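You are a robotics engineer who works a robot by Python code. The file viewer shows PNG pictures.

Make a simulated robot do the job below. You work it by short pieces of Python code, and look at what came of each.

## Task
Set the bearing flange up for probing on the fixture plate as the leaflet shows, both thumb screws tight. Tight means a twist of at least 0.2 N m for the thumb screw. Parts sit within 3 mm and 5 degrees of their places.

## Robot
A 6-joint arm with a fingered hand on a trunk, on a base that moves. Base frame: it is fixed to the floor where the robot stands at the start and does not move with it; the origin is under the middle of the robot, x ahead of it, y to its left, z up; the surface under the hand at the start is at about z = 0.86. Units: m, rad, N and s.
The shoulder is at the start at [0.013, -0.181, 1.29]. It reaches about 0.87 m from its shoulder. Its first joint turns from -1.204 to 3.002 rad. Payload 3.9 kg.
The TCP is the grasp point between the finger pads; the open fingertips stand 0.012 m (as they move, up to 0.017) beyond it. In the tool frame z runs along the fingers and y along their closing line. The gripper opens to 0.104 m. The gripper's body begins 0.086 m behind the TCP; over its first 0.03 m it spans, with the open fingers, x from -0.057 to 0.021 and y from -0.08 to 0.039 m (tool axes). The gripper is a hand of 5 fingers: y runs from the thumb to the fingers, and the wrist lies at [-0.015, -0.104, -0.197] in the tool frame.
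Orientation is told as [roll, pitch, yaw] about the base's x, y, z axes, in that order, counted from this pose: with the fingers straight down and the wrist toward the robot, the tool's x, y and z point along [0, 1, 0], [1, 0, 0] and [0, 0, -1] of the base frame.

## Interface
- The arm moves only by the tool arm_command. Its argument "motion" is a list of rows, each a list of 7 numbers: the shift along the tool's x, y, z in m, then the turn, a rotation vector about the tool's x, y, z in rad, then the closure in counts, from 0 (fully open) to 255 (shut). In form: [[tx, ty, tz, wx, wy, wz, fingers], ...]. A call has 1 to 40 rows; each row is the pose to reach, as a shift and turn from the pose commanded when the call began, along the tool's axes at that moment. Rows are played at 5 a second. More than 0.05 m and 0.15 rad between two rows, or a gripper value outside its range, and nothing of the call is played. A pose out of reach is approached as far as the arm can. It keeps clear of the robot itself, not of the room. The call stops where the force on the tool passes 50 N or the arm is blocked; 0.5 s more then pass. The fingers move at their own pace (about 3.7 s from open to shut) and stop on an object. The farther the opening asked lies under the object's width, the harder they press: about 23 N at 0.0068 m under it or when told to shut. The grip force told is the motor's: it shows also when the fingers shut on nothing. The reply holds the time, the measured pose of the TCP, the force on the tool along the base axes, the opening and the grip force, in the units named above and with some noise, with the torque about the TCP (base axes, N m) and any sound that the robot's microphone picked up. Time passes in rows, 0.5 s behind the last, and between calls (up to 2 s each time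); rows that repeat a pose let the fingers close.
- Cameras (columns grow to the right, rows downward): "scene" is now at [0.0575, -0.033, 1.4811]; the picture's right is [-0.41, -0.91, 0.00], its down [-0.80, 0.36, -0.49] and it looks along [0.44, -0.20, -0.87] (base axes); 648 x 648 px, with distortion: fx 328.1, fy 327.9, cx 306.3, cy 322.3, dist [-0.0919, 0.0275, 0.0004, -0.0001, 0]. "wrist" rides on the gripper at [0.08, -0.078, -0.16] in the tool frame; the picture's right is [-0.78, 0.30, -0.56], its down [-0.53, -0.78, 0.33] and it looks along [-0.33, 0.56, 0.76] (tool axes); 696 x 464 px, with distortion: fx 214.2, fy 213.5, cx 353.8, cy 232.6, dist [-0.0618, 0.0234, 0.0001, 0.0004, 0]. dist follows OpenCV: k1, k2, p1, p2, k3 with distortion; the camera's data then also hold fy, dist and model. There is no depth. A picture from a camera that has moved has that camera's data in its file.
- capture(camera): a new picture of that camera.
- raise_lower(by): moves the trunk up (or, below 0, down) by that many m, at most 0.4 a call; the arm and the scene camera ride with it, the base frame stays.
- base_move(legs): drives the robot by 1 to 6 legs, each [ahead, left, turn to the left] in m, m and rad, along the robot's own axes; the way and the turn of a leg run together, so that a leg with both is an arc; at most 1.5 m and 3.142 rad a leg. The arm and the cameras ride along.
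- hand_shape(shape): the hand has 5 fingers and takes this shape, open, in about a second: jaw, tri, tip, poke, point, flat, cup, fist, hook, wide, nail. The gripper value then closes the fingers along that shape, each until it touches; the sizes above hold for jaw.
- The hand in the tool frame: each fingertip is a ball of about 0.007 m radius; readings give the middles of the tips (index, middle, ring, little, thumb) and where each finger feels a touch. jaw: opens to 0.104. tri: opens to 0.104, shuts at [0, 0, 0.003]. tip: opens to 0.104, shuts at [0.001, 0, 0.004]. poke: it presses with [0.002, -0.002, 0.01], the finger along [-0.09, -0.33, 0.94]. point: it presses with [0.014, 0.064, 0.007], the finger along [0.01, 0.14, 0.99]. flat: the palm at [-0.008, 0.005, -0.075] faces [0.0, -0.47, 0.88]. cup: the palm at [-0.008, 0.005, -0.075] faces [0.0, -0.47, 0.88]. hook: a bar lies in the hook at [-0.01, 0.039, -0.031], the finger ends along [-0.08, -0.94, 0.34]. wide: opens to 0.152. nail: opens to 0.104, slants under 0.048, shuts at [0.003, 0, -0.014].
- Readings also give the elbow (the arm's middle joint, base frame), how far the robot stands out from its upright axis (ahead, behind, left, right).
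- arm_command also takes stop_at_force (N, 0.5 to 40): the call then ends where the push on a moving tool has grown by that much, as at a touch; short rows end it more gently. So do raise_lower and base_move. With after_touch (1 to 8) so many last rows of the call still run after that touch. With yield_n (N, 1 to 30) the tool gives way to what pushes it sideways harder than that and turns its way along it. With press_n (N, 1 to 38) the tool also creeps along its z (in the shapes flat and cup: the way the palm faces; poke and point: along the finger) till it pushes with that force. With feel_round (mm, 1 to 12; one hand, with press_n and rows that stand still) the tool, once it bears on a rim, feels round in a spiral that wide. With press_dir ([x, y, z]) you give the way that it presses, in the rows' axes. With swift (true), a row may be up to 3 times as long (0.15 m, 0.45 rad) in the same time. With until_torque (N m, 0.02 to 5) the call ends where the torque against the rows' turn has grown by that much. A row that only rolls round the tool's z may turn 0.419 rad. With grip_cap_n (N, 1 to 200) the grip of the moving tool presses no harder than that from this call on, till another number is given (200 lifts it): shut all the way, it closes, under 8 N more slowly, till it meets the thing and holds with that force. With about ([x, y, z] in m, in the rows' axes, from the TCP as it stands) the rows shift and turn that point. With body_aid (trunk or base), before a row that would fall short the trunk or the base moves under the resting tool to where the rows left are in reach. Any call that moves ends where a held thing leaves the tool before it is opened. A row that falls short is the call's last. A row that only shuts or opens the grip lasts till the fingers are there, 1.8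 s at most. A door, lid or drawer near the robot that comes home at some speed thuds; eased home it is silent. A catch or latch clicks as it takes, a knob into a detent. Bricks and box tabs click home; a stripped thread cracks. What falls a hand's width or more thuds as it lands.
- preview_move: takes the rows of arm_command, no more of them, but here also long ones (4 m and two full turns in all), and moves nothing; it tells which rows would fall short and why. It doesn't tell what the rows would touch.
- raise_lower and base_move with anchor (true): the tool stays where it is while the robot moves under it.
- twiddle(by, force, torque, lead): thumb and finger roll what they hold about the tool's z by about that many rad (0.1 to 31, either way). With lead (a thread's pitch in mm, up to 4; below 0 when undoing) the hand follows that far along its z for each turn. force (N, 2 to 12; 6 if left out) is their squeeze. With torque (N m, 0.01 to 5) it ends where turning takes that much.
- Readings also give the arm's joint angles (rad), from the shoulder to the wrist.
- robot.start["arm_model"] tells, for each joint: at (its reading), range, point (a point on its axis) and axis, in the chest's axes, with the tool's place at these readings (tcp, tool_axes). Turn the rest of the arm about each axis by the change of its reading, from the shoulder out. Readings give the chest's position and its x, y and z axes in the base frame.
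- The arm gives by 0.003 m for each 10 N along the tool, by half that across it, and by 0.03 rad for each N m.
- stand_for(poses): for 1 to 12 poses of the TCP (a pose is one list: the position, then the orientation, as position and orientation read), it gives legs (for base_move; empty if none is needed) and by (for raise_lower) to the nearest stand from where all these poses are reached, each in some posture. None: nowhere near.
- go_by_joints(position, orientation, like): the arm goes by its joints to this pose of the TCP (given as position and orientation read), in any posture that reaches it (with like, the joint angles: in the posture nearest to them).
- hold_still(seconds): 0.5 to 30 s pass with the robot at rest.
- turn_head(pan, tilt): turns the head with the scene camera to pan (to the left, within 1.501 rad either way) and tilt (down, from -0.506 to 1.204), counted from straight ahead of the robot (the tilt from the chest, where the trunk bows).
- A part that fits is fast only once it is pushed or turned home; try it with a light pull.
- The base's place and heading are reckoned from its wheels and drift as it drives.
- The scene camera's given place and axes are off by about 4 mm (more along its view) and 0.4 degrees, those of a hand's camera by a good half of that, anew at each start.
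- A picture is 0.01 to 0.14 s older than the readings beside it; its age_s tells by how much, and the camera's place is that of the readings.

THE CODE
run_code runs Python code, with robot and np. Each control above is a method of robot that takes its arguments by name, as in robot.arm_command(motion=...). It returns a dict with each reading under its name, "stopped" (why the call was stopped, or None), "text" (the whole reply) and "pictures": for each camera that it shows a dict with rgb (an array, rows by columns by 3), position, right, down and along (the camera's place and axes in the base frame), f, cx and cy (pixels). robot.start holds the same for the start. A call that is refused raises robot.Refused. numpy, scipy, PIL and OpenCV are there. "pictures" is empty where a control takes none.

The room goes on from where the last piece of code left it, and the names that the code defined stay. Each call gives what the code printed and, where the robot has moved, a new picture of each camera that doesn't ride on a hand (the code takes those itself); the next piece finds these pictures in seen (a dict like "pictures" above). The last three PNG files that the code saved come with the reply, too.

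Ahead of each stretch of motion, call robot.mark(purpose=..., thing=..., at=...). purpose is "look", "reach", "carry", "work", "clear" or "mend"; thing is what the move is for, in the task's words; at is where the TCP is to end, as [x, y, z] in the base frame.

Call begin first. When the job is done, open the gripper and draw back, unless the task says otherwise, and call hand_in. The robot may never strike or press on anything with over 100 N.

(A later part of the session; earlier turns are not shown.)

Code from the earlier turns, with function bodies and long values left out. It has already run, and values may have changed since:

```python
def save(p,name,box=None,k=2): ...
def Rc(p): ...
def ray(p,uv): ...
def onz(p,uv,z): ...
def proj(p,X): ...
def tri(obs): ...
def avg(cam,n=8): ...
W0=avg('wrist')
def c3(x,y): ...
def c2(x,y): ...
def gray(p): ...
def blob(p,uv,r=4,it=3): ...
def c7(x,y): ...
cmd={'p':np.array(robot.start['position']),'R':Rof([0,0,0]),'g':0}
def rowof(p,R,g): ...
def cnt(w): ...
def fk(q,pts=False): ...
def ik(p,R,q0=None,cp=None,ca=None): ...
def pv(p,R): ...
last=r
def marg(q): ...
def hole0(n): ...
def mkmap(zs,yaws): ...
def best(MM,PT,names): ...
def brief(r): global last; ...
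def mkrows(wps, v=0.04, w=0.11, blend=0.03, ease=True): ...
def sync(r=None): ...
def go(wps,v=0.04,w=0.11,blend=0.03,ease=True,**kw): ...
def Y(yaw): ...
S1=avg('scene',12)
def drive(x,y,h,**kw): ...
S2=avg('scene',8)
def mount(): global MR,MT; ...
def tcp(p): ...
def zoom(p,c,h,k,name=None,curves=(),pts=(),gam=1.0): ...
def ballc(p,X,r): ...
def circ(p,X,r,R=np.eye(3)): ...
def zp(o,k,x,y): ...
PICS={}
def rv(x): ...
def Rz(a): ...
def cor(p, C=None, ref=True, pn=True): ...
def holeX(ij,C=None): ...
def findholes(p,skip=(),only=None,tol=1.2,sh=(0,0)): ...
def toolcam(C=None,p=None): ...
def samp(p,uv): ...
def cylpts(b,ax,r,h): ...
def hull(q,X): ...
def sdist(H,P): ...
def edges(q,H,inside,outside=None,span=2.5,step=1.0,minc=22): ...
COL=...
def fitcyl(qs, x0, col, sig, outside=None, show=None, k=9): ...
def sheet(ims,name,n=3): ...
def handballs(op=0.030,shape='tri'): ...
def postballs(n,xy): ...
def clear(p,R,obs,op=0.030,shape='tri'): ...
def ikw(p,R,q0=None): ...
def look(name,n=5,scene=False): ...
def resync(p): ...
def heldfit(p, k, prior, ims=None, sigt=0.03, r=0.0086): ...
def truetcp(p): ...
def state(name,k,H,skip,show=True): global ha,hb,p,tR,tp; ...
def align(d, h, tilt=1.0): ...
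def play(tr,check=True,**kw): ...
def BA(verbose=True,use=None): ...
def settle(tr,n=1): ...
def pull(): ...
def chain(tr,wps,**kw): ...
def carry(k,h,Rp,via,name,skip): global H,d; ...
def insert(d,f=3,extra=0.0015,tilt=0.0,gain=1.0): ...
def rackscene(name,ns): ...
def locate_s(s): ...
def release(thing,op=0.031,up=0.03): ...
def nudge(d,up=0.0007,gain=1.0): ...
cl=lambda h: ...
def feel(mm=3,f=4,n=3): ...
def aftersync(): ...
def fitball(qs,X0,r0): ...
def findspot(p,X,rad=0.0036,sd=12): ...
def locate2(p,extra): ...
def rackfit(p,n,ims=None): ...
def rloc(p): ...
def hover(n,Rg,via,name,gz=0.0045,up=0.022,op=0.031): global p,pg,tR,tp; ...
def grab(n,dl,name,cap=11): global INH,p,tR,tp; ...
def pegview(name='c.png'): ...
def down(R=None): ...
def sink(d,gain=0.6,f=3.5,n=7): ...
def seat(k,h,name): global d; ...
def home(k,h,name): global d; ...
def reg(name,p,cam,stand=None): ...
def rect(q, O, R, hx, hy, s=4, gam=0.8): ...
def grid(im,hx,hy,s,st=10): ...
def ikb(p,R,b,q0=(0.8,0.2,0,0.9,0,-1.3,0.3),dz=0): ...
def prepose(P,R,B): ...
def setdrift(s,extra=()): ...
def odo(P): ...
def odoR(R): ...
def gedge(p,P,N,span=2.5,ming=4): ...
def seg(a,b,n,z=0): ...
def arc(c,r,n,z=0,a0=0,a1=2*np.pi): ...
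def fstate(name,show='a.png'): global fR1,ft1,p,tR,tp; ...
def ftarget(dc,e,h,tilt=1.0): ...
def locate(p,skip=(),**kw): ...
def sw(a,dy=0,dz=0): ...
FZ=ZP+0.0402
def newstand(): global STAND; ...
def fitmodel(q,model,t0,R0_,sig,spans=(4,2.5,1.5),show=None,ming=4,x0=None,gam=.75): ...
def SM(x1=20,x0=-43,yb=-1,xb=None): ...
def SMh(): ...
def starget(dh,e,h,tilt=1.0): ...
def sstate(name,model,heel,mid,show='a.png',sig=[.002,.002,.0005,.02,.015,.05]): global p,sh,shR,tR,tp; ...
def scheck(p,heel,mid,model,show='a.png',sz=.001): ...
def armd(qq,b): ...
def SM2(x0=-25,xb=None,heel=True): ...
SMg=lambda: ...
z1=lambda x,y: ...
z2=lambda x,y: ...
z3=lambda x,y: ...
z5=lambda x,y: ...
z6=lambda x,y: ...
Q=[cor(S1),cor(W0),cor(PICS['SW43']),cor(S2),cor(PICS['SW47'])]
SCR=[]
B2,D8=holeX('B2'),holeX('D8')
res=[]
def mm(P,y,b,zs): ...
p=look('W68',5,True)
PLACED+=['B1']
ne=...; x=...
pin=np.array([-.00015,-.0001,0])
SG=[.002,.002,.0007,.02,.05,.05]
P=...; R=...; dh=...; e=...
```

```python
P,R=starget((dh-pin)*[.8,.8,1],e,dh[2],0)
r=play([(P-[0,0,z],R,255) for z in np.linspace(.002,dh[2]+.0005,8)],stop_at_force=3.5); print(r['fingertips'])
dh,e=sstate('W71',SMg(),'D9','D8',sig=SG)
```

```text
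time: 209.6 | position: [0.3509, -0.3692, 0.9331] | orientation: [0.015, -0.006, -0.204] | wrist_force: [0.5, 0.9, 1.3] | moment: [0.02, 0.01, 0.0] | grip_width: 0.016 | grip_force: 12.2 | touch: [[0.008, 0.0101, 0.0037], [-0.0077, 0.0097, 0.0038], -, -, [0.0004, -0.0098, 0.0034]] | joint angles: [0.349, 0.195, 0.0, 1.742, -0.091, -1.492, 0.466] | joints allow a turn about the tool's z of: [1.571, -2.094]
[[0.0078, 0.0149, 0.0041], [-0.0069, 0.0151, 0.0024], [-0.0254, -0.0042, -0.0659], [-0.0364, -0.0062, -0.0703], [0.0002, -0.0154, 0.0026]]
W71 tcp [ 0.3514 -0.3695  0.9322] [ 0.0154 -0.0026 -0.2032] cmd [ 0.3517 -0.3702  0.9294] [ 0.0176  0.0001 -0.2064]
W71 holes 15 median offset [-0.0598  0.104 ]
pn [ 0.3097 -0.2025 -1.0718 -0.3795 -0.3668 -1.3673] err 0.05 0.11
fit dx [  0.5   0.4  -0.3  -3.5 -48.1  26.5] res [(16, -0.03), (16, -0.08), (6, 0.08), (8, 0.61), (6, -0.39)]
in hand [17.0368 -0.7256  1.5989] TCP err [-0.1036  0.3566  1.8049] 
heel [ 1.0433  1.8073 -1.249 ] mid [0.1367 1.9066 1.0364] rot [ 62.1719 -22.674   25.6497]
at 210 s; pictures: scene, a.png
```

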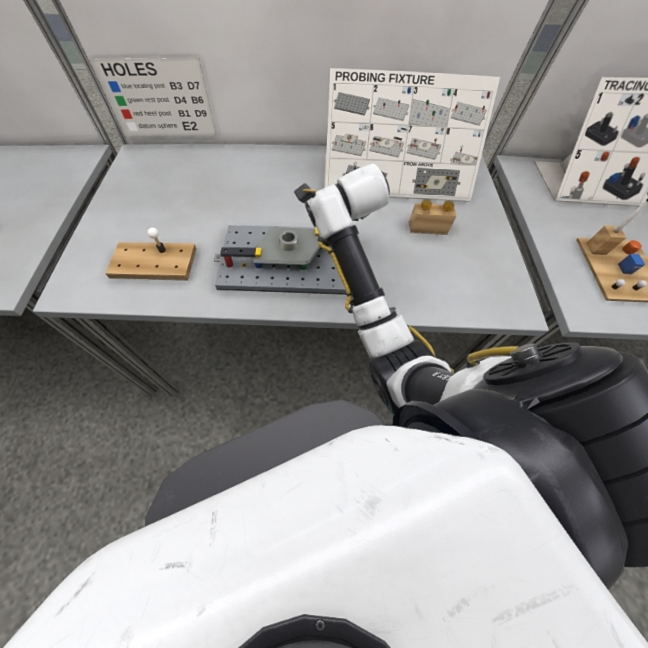

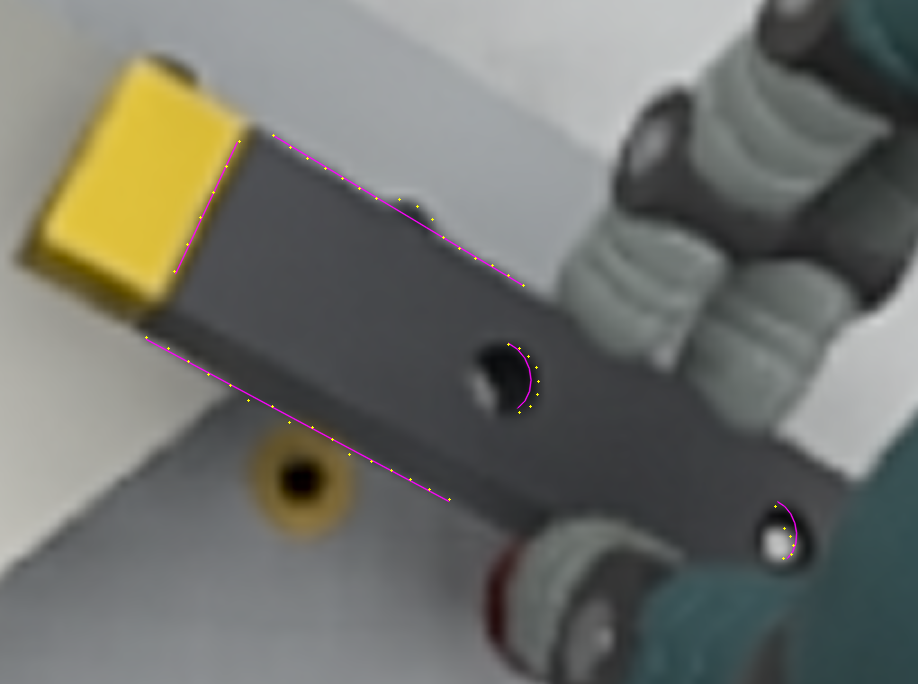

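```python
SZ=FZ+0.011
t,Rr=scheck(p,'D9','D8',SM2(x0=1,xb=-4,heel=False),None)
off=t-holeX('D8')
if np.hypot(*off[:2])<0.0009:
    robot.mark(purpose='clear',thing='clamp strap',at=list(cmd['p']+[0,0,.045]))
    P=cmd['p']+[0,0,.001]; R=cmd['R']; g=cnt(.038)
    r=play([(P,R,g)]+[(P+[0,0,z],R,g) for z in(.005,.018,.036,.048)])
    p=look('W72',5); tp,tR=locate(p,skip=PLACED); scheck(p,'D9','D8',SM2(x0=-20,xb=-10,heel=False))
```

```text
fit dx [ 0.9  0.6  0.6  0.4  1.4 -3.3] res [(14, -0.0), (16, 0.01), (6, 0.07), (8, 0.03)]
mid [-0.382   0.9478  0.6486] heel [-0.4964  0.9715  0.696 ]
at 210 s; pictures: none, as the robot has not moved
```

```python
robot.mark(purpose='clear',thing='clamp strap',at=list(cmd['p']+[0,0,.045]))
P=cmd['p']+[.0002,-.0008,.0005]; R=cmd['R']; g=cnt(.038)
r=play([(P,R,255),(P,R,g)]+[(P+[0,0,z],R,g) for z in(.005,.018,.038,.052)])
p=look('W72',5); tp,tR=locate(p,skip=PLACED); scheck(p,'D9','D8',SM2(x0=-20,xb=-10,heel=False));
```

```text
time: 211.7 | position: [0.3525, -0.3717, 0.9821] | orientation: [0.013, -0.004, -0.204] | wrist_force: [-0.5, -0.4, 0.2] | moment: [-0.01, 0.0, -0.02] | grip_width: 0.0387 | grip_force: 0.1 | joint angles: [0.428, 0.215, 0.0, 1.81, -0.07, -1.635, 0.443] | joints allow a turn about the tool's z of: [1.222, -1.92]
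W72 tcp [ 0.3536 -0.3715  0.9821] [ 0.0139 -0.0027 -0.2041] cmd [ 0.3519 -0.371   0.9819] [ 0.0176  0.0001 -0.2064]
W72 holes 20 median offset [ 0.3239 -0.3177]
pn [-0.2948  0.0871  0.1287  0.3542  0.3916 -0.4992] err 0.06 0.11
fit dx [ 0.6  0.4  0.7  1.4  0.5 -4. ] res [(14, 0.11), (16, 0.06), (6, 0.04), (8, 0.04)]
mid [-0.2256  0.6897  0.6699] heel [-0.3642  0.7185  0.6872]
at 212 s; pictures: scene, a.png
```

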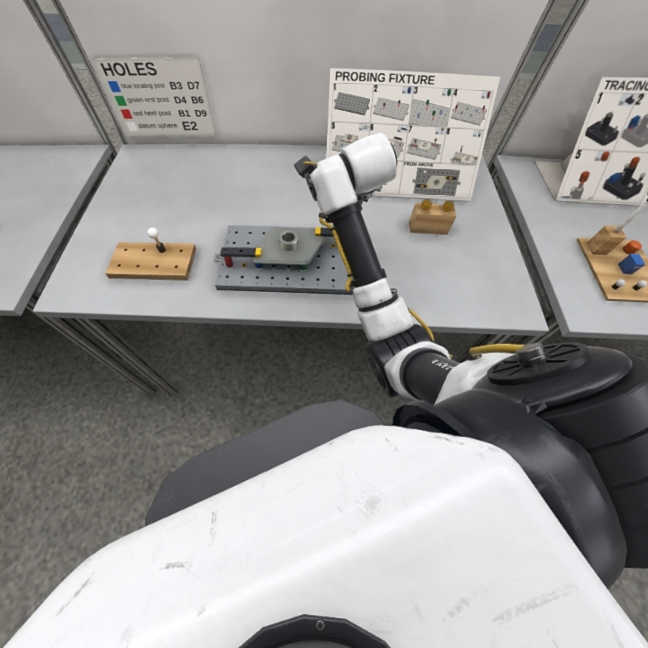

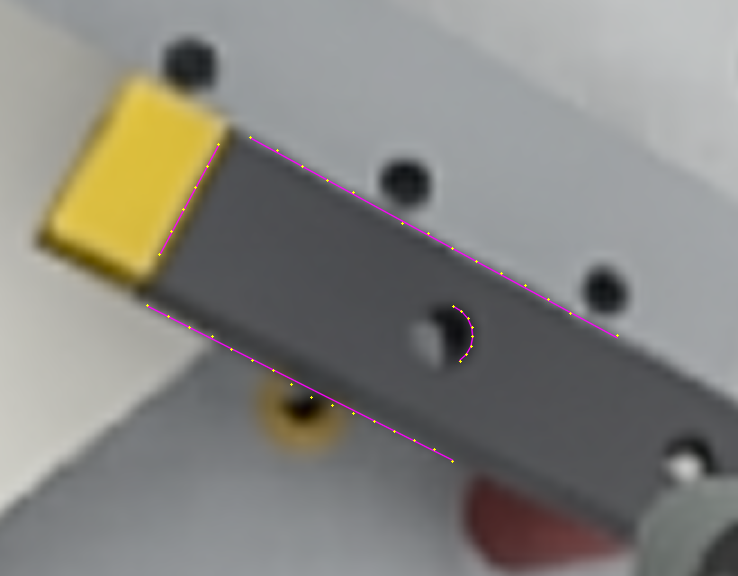

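```python
robot.mark(purpose='reach',thing='thumb screw',at=list(odo([*SCR[0][:2],.9395])))
r=robot.hand_shape(shape='tip'); brief(r); print(r['fingertips']); cmd['g']=0
Rg=Y(-0.2); Ro=odoR(Rg); po=odo([*SCR[0][:2],.9395]); g=cnt(.04)
r=play(mkrows([(po+[-0.003,0.012,.048],Ro,g),(po+[0,0,.028],None,None)],v=.03)+[(po+[0,0,z],Ro,g) for z in(.023,.02)]); print(r['fingertips'])
p=look('W73',5,True); tp,tR=truetcp(p); ims=[]
for i in(0,1):
    x,ne=fitcyl([cor(p)],[*SCR[i][:2],.9298,.0128,.012,0,0],'y',[.005,.005,1e-4,.002,.002,1e-4,1e-4],show=ims); print(x,(x[:2]-SCR[i][:2])*1000,ne,tR.T@(x[:3]-tp)*1000)
sheet(ims,'a.png',2); save(p,'w.png',(150,150,500,464),3)
```

```text
time: 212.6 | position: [0.3528, -0.3722, 0.982] | orientation: [0.013, -0.004, -0.204] | wrist_force: [-0.5, 0.0, -0.5] | moment: [-0.01, -0.01, 0.0] | grip_width: 0.0981 | grip_force: 0.1 | joint angles: [0.428, 0.216, 0.0, 1.81, -0.068, -1.635, 0.443]
[[0.0001, 0.0576, 0.0026], [-0.0084, -0.0037, -0.0459], [-0.0249, -0.0071, -0.0541], [-0.0364, -0.0089, -0.0615], [-0.0004, -0.058, 0.0011]]
time: 215.8 | position: [0.4059, -0.5928, 0.961] | orientation: [0.001, 0.003, -0.178] | wrist_force: [0.3, -0.2, 0.1] | moment: [0.0, 0.01, -0.02] | grip_width: 0.0387 | grip_force: 0.1 | joint angles: [0.401, 0.791, 0.0, 1.417, 0.531, -1.244, 0.356] | joints allow a turn about the tool's z of: [1.745, -1.047]
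[[0.0002, 0.0264, 0.0044], [-0.0092, -0.0034, -0.0465], [-0.0249, -0.0071, -0.0541], [-0.0361, -0.0074, -0.0617], [0.0004, -0.0288, 0.0032]]
W73 tcp [ 0.4063 -0.5928  0.9594] [ 0.0009  0.0055 -0.177 ] cmd [ 0.4063 -0.5954  0.9595] [ 0.      0.     -0.1812]
[ 0.3951 -0.6092  0.9298  0.0123  0.0123  0.     -0.    ] [-0.111   1.3942] [88] [-1.2903  0.2766 29.5939]
[ 0.3838 -0.665   0.9298  0.0128  0.012   0.      0.    ] [0. 0.] [0] [-58.2874   0.0135  29.5418]
at 216 s; pictures: scene, a.png, w.png
```

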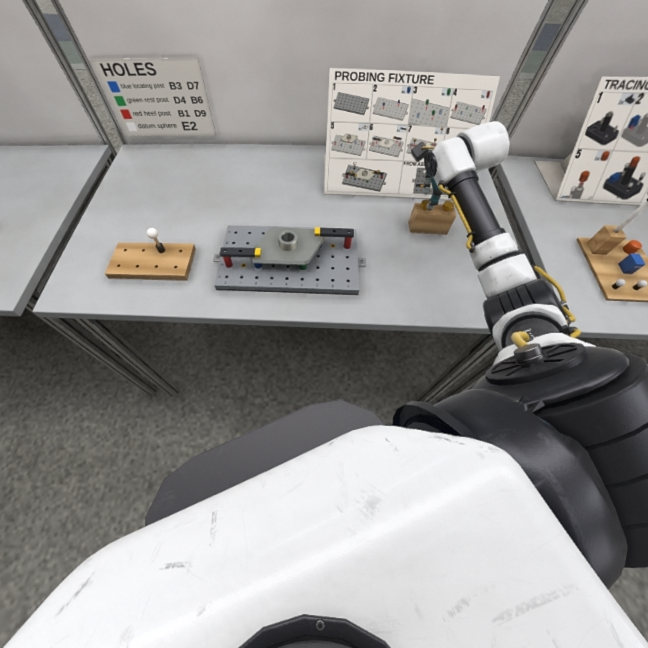

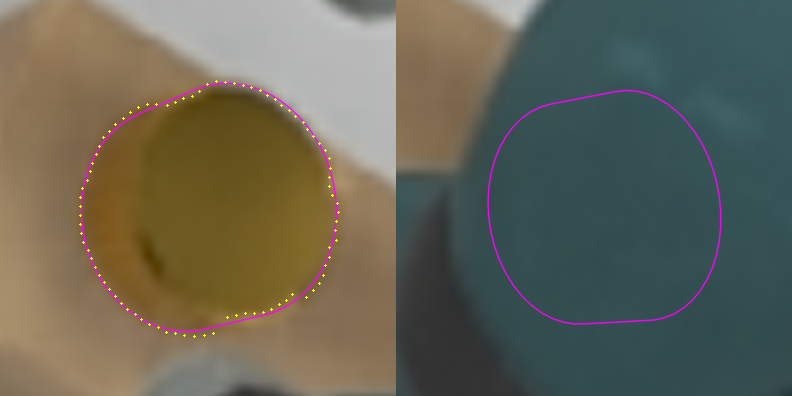

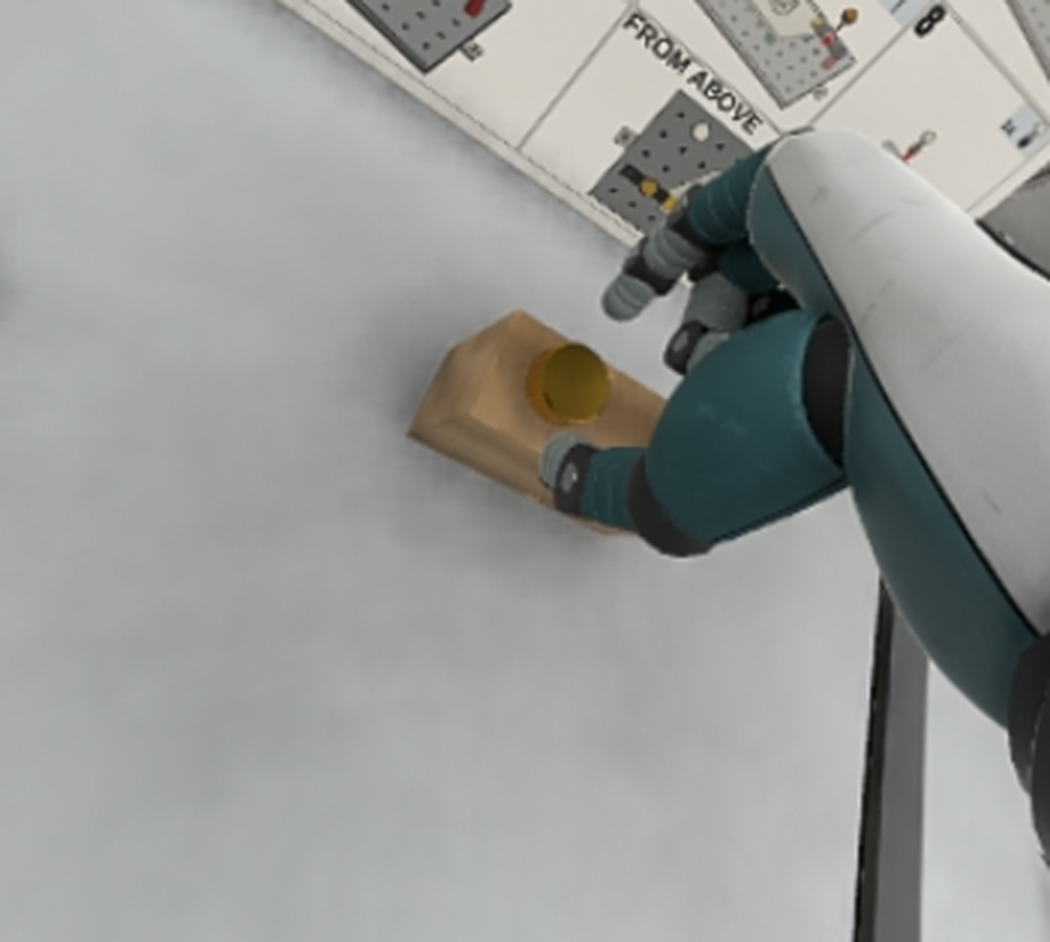

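```python
x,ne=fitcyl(Q+[cor(PICS['SW68']),cor(p)],[*SCR[0][:2],.9298,.0123,.012,0,0],'y',[.005,.005,.003,.002,.002,1e-4,1e-4]); print(x,ne)
tg=cmd['p']+cmd['R']@[-.001,.0008,.020]
r=play(mkrows([(tg,None,cnt(.036))],v=.008)); print(r['fingertips'])
def headfit(p,z=.0097,ims=None,sz=1e-4):
    q=toolcam(p=p); Fm=np.diag([1,-1,-1.]); q2=dict(q)
    for a in('position','right','down','along'): q2[a]=Fm@q[a]
    th=proj(q,np.array(last['fingertips'][4]))
    x,ne=fitcyl([q2],[0,0,-z,.0123,.012,0,0],'y',[.004,.004,sz,.0003,.0004,1e-4,1e-4],outside=lambda c,P:np.linalg.norm(P-th)>11 and np.linalg.norm(P-th-[10,4])>12 and np.linalg.norm(P-th-[20,5])>12,show=ims)
    print('head bottom in tool',Fm@x[:3]*1000,x[3:5],ne); return Fm@x[:3]
p=look('W74',4); tp,tR=truetcp(p); ims=[]; hd=headfit(p,tp[2]-.9298,ims); sheet(ims,'a.png',1)
```

```text
[ 0.3948 -0.6092  0.9305  0.0125  0.0122 -0.      0.    ] [38, 61, 41, 30, 30, 36, 90]
time: 217.2 | position: [0.4075, -0.5965, 0.9409] | orientation: [0.001, 0.003, -0.178] | wrist_force: [0.3, -0.4, -0.2] | moment: [-0.05, -0.01, -0.01] | grip_width: 0.0367 | grip_force: 0.1 | joint angles: [0.396, 0.768, 0.0, 1.37, 0.517, -1.194, 0.335] | joints allow a turn about the tool's z of: [1.571, -1.047]
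[[0.0002, 0.0264, 0.0044], [-0.0092, -0.0034, -0.0465], [-0.0249, -0.0071, -0.0541], [-0.0361, -0.0074, -0.0617], [-0.0001, -0.0259, 0.0035]]
W74 tcp [ 0.4071 -0.5961  0.9394] [ 0.0007  0.0052 -0.177 ] cmd [ 0.4069 -0.5965  0.9395] [ 0.      0.     -0.1812]
head bottom in tool [ 0.8854 -2.0586  9.6367] [0.0121 0.0124] [91]
at 217 s; pictures: scene, a.png
```

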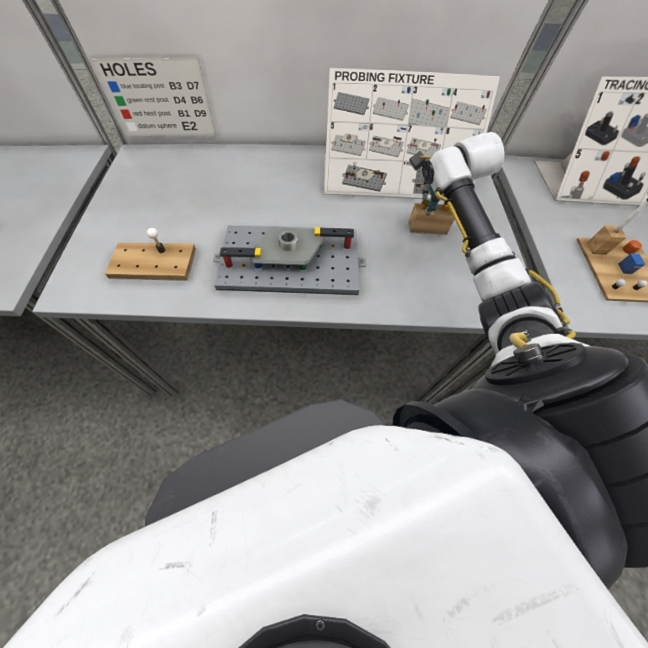

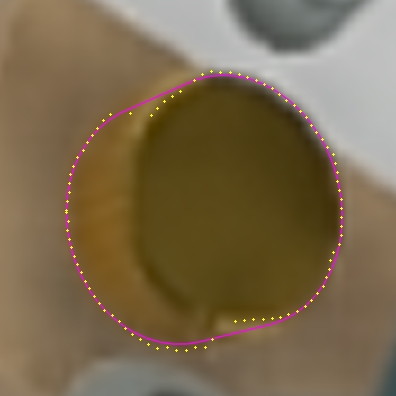

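```python
tg=cmd['p']+cmd['R']@[.0005,-.0013,.0003]
r=play([(tg,Ro,cnt(.032)),(tg,Ro,255),(tg,Ro,255)],grip_cap_n=10); print(r['fingertips'])
p=look('W75',4); tp,tR=truetcp(p); ims=[]; hd=headfit(p,.0098,ims); sheet(ims,'a.png',1)
if 0.018<r['grip_width']<0.027 and abs(hd[0])<0.002:
    robot.mark(purpose='carry',thing='thumb screw',at=list(odo(holeX('D8')+[0,0,.075])))
    r=play([(tg+[0,0,z],Ro,255) for z in(.003,.008,.016,.026,.037,.048,.059,.07,.082,.092,.097)]); print(r['fingertips'])
    p=look('W76',6,True); zoom(p,(330,285),(60,50),9,'b.png',gam=.7); zoom(PICS['SW76'],(440,195),(35,45),10,'c.png',gam=.7)
```

```text
time: 219.1 | position: [0.4065, -0.5968, 0.9401] | orientation: [0.001, 0.003, -0.178] | wrist_force: [-0.2, -0.2, -0.2] | mean force: [-0.56, -0.17, 0.1] | moment: [-0.01, 0.0, 0.0] | grip_width: 0.0221 | grip_force: 10.5 | touch: [[0.0012, 0.0132, 0.0042], -, -, -, [0.0013, -0.0133, 0.0032]] | joint angles: [0.389, 0.77, 0.0, 1.377, 0.517, -1.196, 0.342] | joints allow a turn about the tool's z of: [1.571, -1.047]
[[-0.0003, 0.0168, 0.0031], [-0.0089, -0.0038, -0.0537], [-0.0235, -0.007, -0.0616], [-0.0364, -0.007, -0.0678], [0.0003, -0.0181, 0.0031]]
W75 tcp [ 0.4064 -0.5947  0.9402] [ 0.0006  0.0033 -0.1782] cmd [ 0.4057 -0.5958  0.9392] [ 0.      0.     -0.1812]
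head bottom in tool [1.015  0.3453 9.8005] [0.0121 0.0122] [65]
time: 221.7 | position: [0.4063, -0.5958, 1.0374] | orientation: [0.001, 0.003, -0.178] | wrist_force: [-0.5, 0.0, -0.7] | moment: [0.02, -0.03, 0.01] | grip_width: 0.022 | grip_force: 9.9 | touch: [[0.0004, 0.0126, 0.0042], -, -, -, [0.0011, -0.0131, 0.0021]] | joint angles: [0.501, 0.862, 0.0, 1.497, 0.59, -1.41, 0.367] | joints allow a turn about the tool's z of: [1.745, -1.222]
[[-0.0003, 0.0168, 0.0031], [-0.0082, -0.0015, -0.0583], [-0.025, -0.005, -0.0643], [-0.037, -0.006, -0.0709], [0.0003, -0.0181, 0.0031]]
W76 tcp [ 0.4058 -0.5949  1.036 ] [ 0.0011  0.0047 -0.1785] cmd [ 0.4057 -0.5958  1.0362] [ 0.      0.     -0.1812]
b.png origin 270 235 k 9
c.png origin 405 150 k 10
at 222 s; pictures: scene, a.png, b.png, c.png
```

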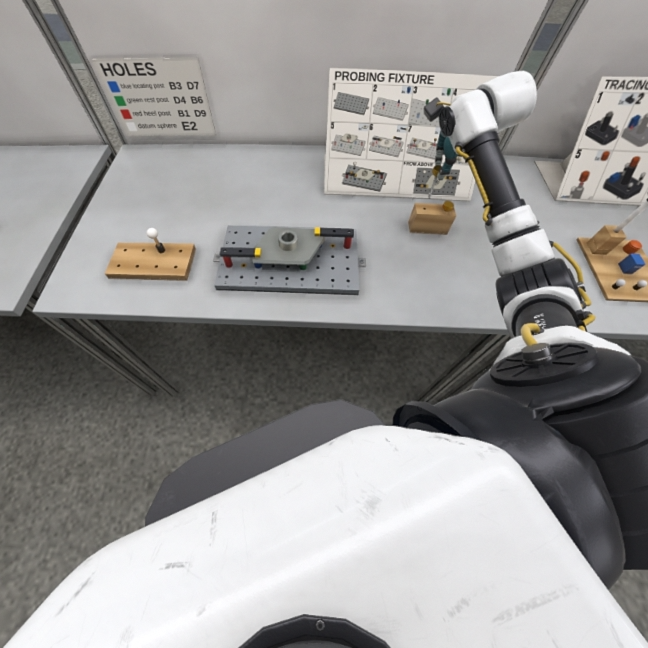

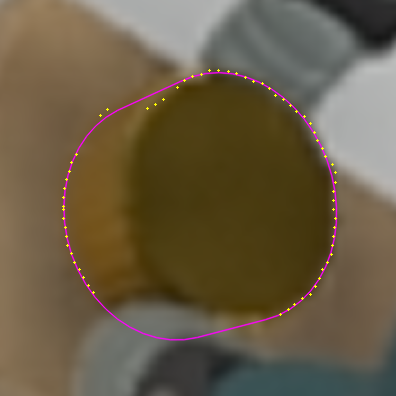

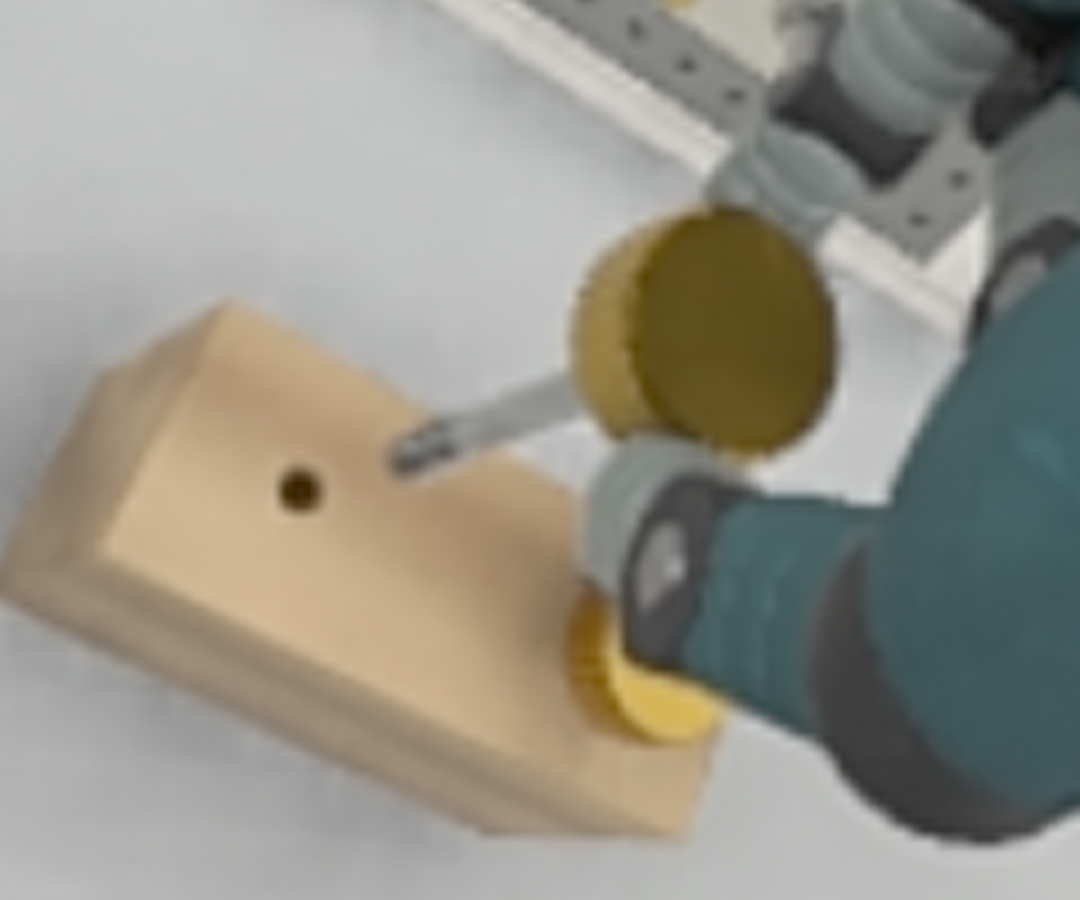

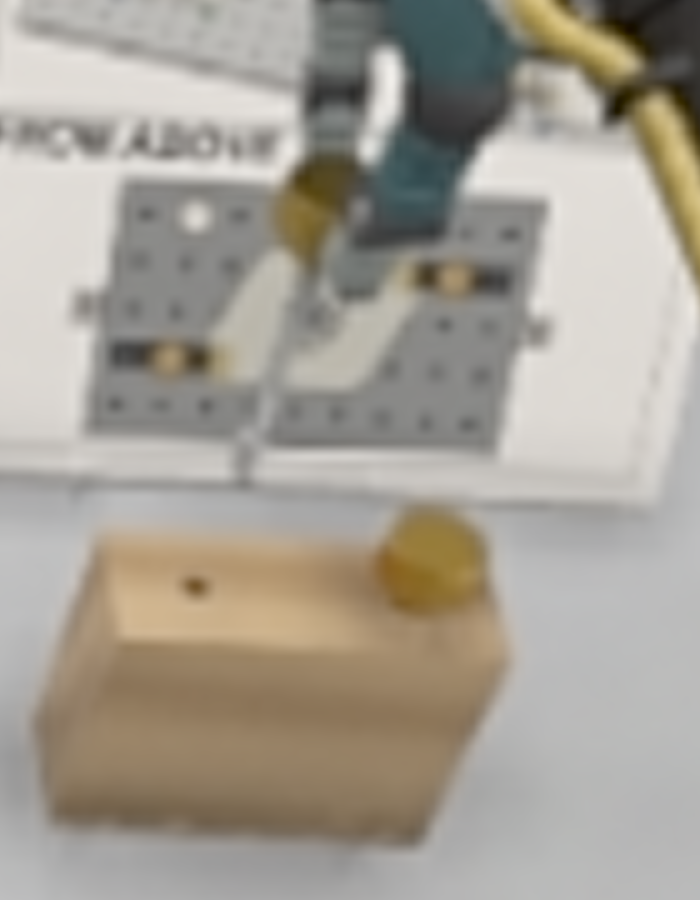

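```python
s=PICS['SW76']; findholes(s,skip=PLACED); locate_s(s)
print('block hole',tri([(cor(p),blob(p,zp((270,235),9,299,490),4.5)),(cor(s),blob(s,zp((405,150),10,194,585),3))]))
tp,tR=truetcp(p); hd=headfit(p,.0098)
X,e=tri([(cor(p),zp((270,235),9,408,458)),(cor(s),zp((405,150),10,243,474))]); print(tR.T@(X-tp)*1000,e)
tc=toolcam(p=p); dr=ray(tc,zp((270,235),9,408,458))[0]
for z in(.07,.074,.078,.082): print(z,(tc['position']+dr*(z-tc['position'][2])/dr[2])*1000)
print('head in scene pred',(proj(cor(s),tp+tR@(hd-[0,0,.006]))-[405,150]+.5)*10)
```

```text
SW76 holes 17 median offset [-0.0686  0.0757]
block hole (array([ 0.3935, -0.6089,  0.9258]), [array([0.3103, 0.2294]), array([-0.2043, -0.0045])])
head bottom in tool [0.7599 0.7007 9.801 ] [0.0123 0.0116] [64]
[-0.4118 -0.6001 75.7105] [array([0.343 , 0.2343]), array([-0.2072,  0.0071])]
0.07 [ 2.0373 -2.42   70.    ]
0.074 [ 0.6693 -1.1098 74.    ]
0.078 [-0.6987  0.2004 78.    ]
0.082 [-2.0667  1.5106 82.    ]
head in scene pred [334.6623 212.4087]
at 222 s; pictures: none, as the robot has not moved
```

```python
TZ=0.0757
def tipat(p,uv,z=None):
    tc=toolcam(p=p); dr=ray(tc,uv)[0]; z=TZ if z is None else z; return tc['position']+dr*(z-tc['position'][2])/dr[2]
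tipT=tipat(p,zp((270,235),9,408,458))
def upright(yaw,hd,tipT):
    a=(tipT-hd)/np.linalg.norm(tipT-hd); return Y(yaw)@rv(np.cross(a,[0,0,1]))
MID={'D8':holeX('D8')[:2]+[-.0001,.0005],'B2':holeX('B2')[:2]+[0,-.0002]}
Rp=upright(0.45,hd,tipT); P=odo(np.r_[MID['D8'],SZ+.006]-Rp@tipT); R=odoR(Rp)
r=play(mkrows([(P+[0.002,-0.015,.026],R,None),(P+[0,0,.009],None,None)],v=.03)+[(P+[0,0,z],R,255) for z in(.005,.002,0)])
p=look('W77',8,True); tp,tR=locate(p,skip=PLACED); s=PICS['SW77']; findholes(s,skip=PLACED); locate_s(s)
def sview(h,scene=None):
    q=cor(p); X=np.r_[MID[h],SZ]; T_=tp+tR@tipT
    cs=lambda q:[circ(q,X,.0036),circ(q,T_,.0024),proj(q,[T_,tp+tR@hd])]
    c=proj(q,T_)+[4,-2]; print('wrist origin',int(c[0]-20),int(c[1]-20),'k 14'); ims=[zoom(p,c,20,14,gam=.65),zoom(p,c,20,14,None,cs(q),gam=.65)]
    if scene is not None:
        qs=cor(scene); c=proj(qs,T_)+[0,-8]; print('scene origin',int(c[0]-20),int(c[1]-20)); ims+=[zoom(scene,c,20,14,gam=.65),zoom(scene,c,20,14,None,cs(qs),gam=.65)]
    sheet(ims,'a.png',2); print('tip rel strap hole',(T_-X)*1000,'rel insert',(T_-holeX(h))*1000,'axis',tR@(hd-tipT)/np.linalg.norm(hd-tipT))
hd=headfit(p,.0098); sview('D8',s)
```

```text
time: 224.7 | position: [0.3535, -0.3547, 1.013] | orientation: [0.01, -0.017, 0.47] | wrist_force: [0.0, -0.1, 0.1] | moment: [0.0, -0.02, -0.01] | grip_width: 0.022 | grip_force: 9.8 | touch: [[0.0009, 0.0132, 0.0042], -, -, -, [0.0017, -0.0134, 0.0038]] | joint angles: [0.461, 0.438, 0.0, 1.869, 0.543, -1.621, -0.009] | joints allow a turn about the tool's z of: [1.745, -1.222]
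W77 tcp [ 0.3533 -0.3545  1.0119] [ 0.0091 -0.0166  0.4686] cmd [ 0.354  -0.3549  1.0115] [ 0.0102 -0.019   0.4687]
W77 holes 22 median offset [-1.6641 -0.7976]
pn [ 1.015  -1.3044  0.6639 -1.8177  0.4697 -0.2347] err 0.04 0.08
SW77 holes 16 median offset [-0.067   0.0451]
head bottom in tool [0.6324 0.8993 9.7999] [0.0125 0.0109] [66]
wrist origin 298 263 k 14
scene origin 314 199
tip rel strap hole [ 0.061  -1.5177  7.0652] rel insert [-0.039  -1.0177 58.2652] axis [0.0057 0.0034 1.    ]
at 225 s; pictures: scene, a.png
```

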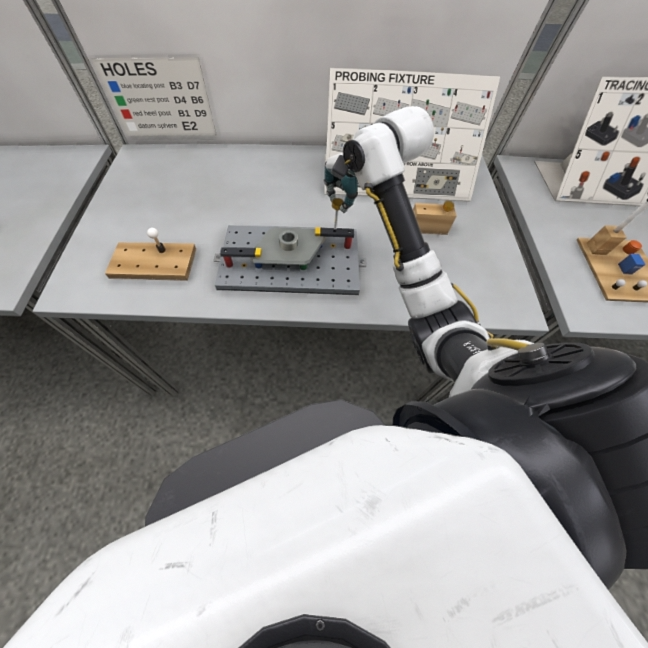

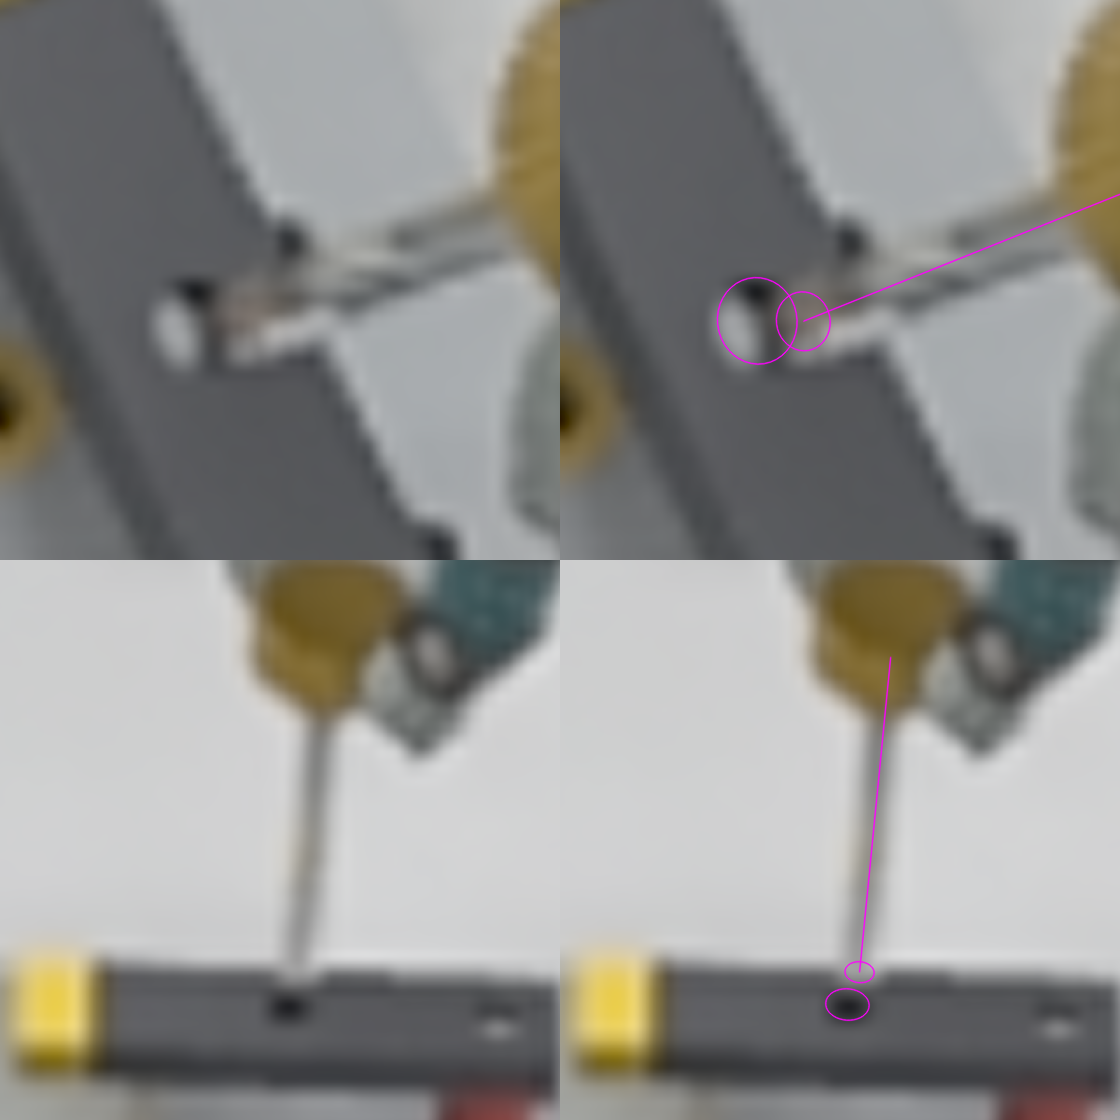

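```python
P=cmd['p']+[0,.0013,-.004]; r=play([(P+[0,0,.002],R,255),(P,R,255)])
p=look('W78',6); tp,tR=locate(p,skip=PLACED); sview('D8'); off=tp+tR@tipT-np.r_[MID['D8'],SZ]
if np.hypot(*off[:2])<0.0009:
    P=cmd['p']-off*[.6,.6,0]
    r=play([(P-[0,0,z],R,255) for z in(.0015,.003,.0045,.006,.008,.011,.015,.02,.025,.03,.035,.04,.045,off[2]+.046)],stop_at_force=3)
    p=look('W79',8,True); tp,tR=locate(p,skip=PLACED); s=PICS['SW79']; findholes(s,skip=PLACED); locate_s(s); sview('D8',s)
```

```text
time: 225.4 | position: [0.3539, -0.3547, 1.0086] | orientation: [0.01, -0.017, 0.468] | wrist_force: [0.8, -0.1, -0.8] | moment: [-0.01, -0.01, 0.0] | grip_width: 0.022 | grip_force: 10.0 | touch: [[0.0008, 0.0131, 0.0045], -, -, -, [0.0006, -0.0131, 0.0021]] | joint angles: [0.454, 0.431, 0.0, 1.868, 0.536, -1.613, -0.012] | joints allow a turn about the tool's z of: [1.745, -1.222]
W78 tcp [ 0.3535 -0.3529  1.0077] [ 0.0098 -0.0164  0.4684] cmd [ 0.354  -0.3536  1.0075] [ 0.0102 -0.019   0.4687]
W78 holes 22 median offset [-1.5632 -1.0706]
pn [ 0.6522 -1.4896  0.8252 -2.038   0.2011 -0.2465] err 0.07 0.14
wrist origin 298 263 k 14
tip rel strap hole [-0.0408 -0.12    3.0853] rel insert [-0.1408  0.38   54.2853] axis [0.006  0.0031 1.    ]
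time: 228.6 | position: [0.3542, -0.3549, 0.959] | orientation: [0.01, -0.017, 0.468] | wrist_force: [0.2, 1.2, -1.2] | moment: [-0.01, -0.03, -0.02] | grip_width: 0.0215 | grip_force: 10.5 | touch: [[0.0005, 0.0126, 0.0042], -, -, -, [0.0025, -0.0137, 0.0032]] | joint angles: [0.379, 0.401, 0.0, 1.805, 0.501, -1.487, -0.059] | joints allow a turn about the tool's z of: [2.094, -1.396]
W79 tcp [ 0.3551 -0.3542  0.9589] [ 0.0086 -0.0159  0.4696] cmd [ 0.354  -0.3535  0.9584] [ 0.0102 -0.019   0.4687]
W79 holes 18 median offset [ 0.2845 -0.9171]
pn [-0.3607 -0.2487 -0.4938 -0.674   1.3675 -1.6412] err 0.06 0.14
SW79 holes 16 median offset [-0.0607  0.0795]
wrist origin 298 263 k 14
scene origin 312 216
tip rel strap hole [  0.1989  -0.103  -47.245 ] rel insert [0.0989 0.397  3.955 ] axis [0.007 0.003 1.   ]
at 229 s; pictures: scene, a.png
```

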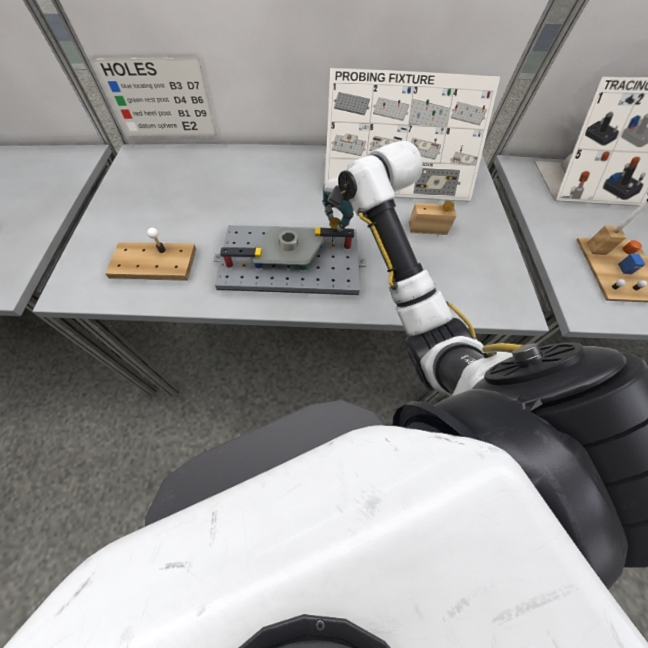

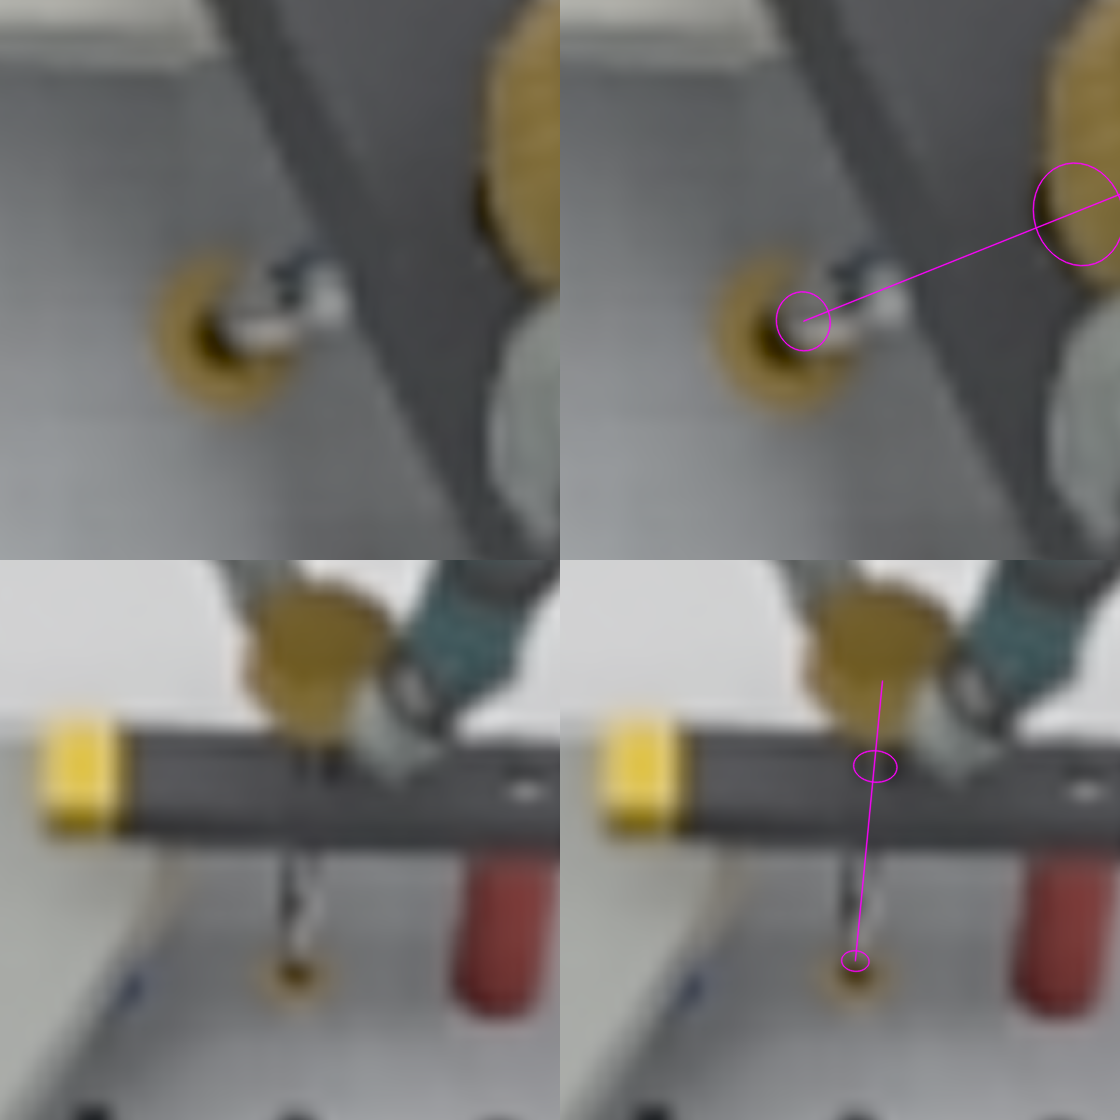

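```python
off=tp+tR@tipT-holeX('D8')
r=sink(off,gain=1.0,f=3,n=6)
p=look('W80',8,True); tp,tR=locate(p,skip=PLACED); s=PICS['SW80']; findholes(s,skip=PLACED); locate_s(s); hd=headfit(p,.0098); sview('D8',s)
```

```text
time: 230.3 | position: [0.3551, -0.3539, 0.952] | orientation: [0.01, -0.017, 0.468] | wrist_force: [0.1, -0.1, -0.9] | mean force: [-0.13, -0.15, -0.55] | moment: [-0.01, 0.04, -0.03] | grip_width: 0.0216 | grip_force: 10.1 | touch: [[0.001, 0.0128, 0.004], -, -, -, [0.001, -0.0133, 0.0031]] | joint angles: [0.367, 0.4, 0.0, 1.796, 0.499, -1.47, -0.065] | joints allow a turn about the tool's z of: [2.094, -1.396]
W80 tcp [ 0.3529 -0.3539  0.9512] [ 0.0079 -0.016   0.471 ] cmd [ 0.3539 -0.3539  0.952 ] [ 0.0102 -0.019   0.4687]
W80 holes 18 median offset [-1.9355 -0.3693]
pn [ 0.9722 -0.8942  0.1792 -0.5562 -0.5032 -2.6804] err 0.04 0.1
SW80 holes 16 median offset [-0.0323  0.0475]
head bottom in tool [0.9156 0.4543 9.8006] [0.0124 0.0115] [73]
wrist origin 298 263 k 14
scene origin 312 218
tip rel strap hole [ -0.2483  -0.5252 -54.0177] rel insert [-0.3483 -0.0252 -2.8177] axis [-0.0032  0.0045  1.    ]
at 230 s; pictures: scene, a.png
```

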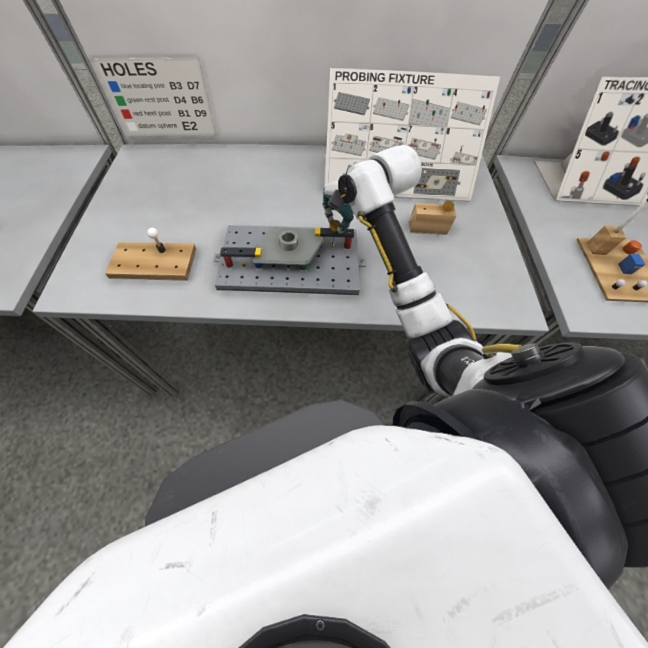

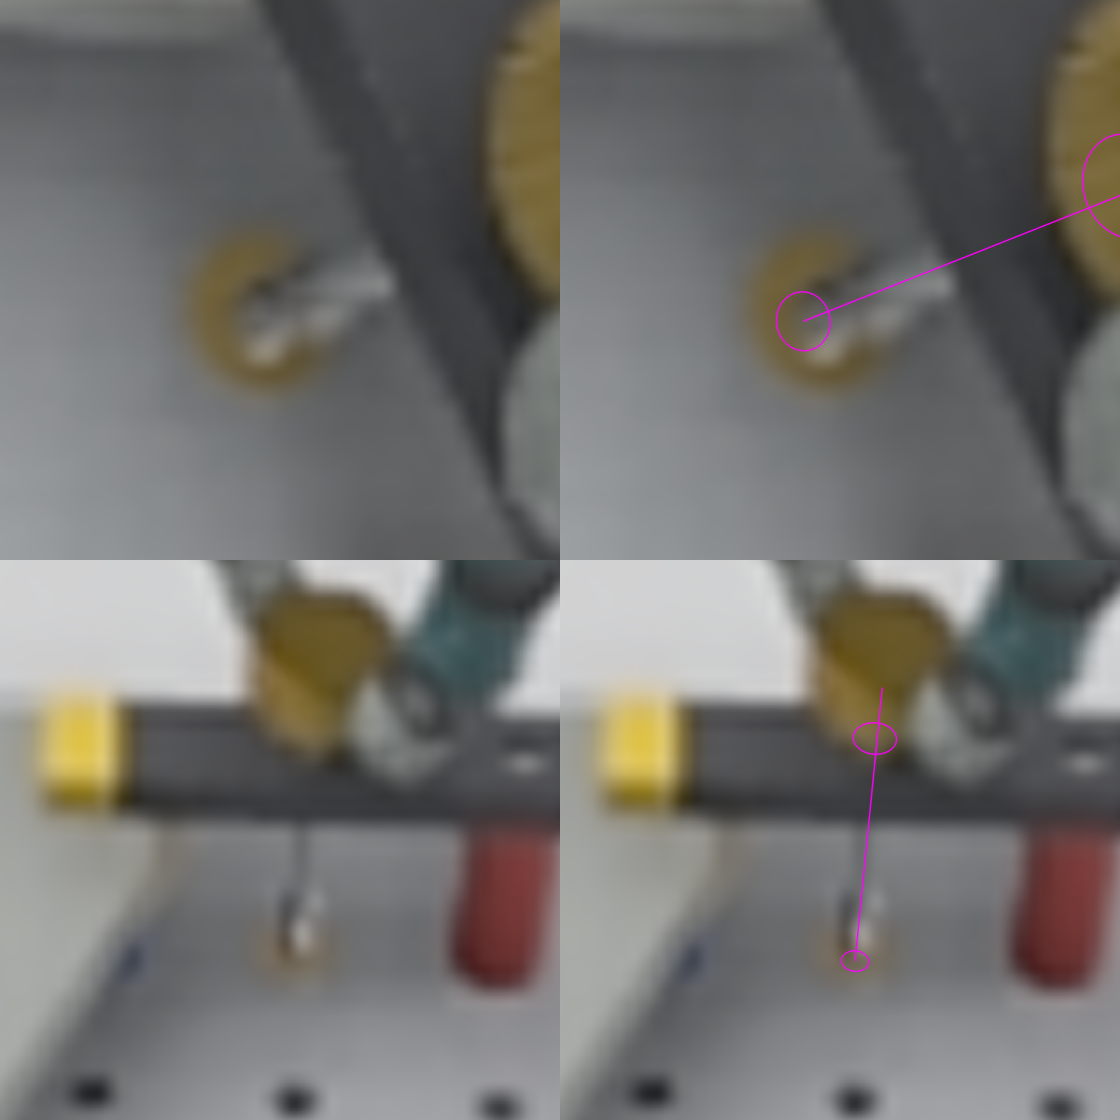

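```python
r=sink(np.zeros(3),f=3,n=6)
p=look('W81',5); tp,tR=locate(p,skip=PLACED); hd=headfit(p,.0098); print('tip',(tp+tR@tipT-holeX('D8'))*1000,'head bottom over strap',(tp+tR@hd)[2]-SZ)
```

```text
time: 231.7 | position: [0.3535, -0.353, 0.9482] | orientation: [0.007, -0.02, 0.468] | wrist_force: [1.2, -2.3, 3.0] | mean force: [1.0, -1.55, 0.95] | moment: [-0.01, 0.0, 0.02] | grip_width: 0.0217 | grip_force: 10.2 | touch: [[0.0005, 0.0127, 0.004], -, -, -, [0.0002, -0.0137, 0.0028]] | joint angles: [0.365, 0.394, 0.0, 1.791, 0.492, -1.459, -0.07] | joints allow a turn about the tool's z of: [2.094, -1.396]
W81 tcp [ 0.3552 -0.3543  0.9486] [ 0.0083 -0.0189  0.4687] cmd [ 0.3539 -0.3539  0.9482] [ 0.0102 -0.019   0.4687]
W81 holes 18 median offset [ 0.2512 -1.0143]
pn [-0.6997 -0.2325 -0.1301 -1.6173 -0.0511 -0.7875] err 0.05 0.14
head bottom in tool [-0.2524  0.7738  9.8001] [0.0124 0.0116] [72]
tip [ 0.4363  0.2332 -5.8337] head bottom over strap 0.00887556221826824
at 232 s; pictures: scene
```

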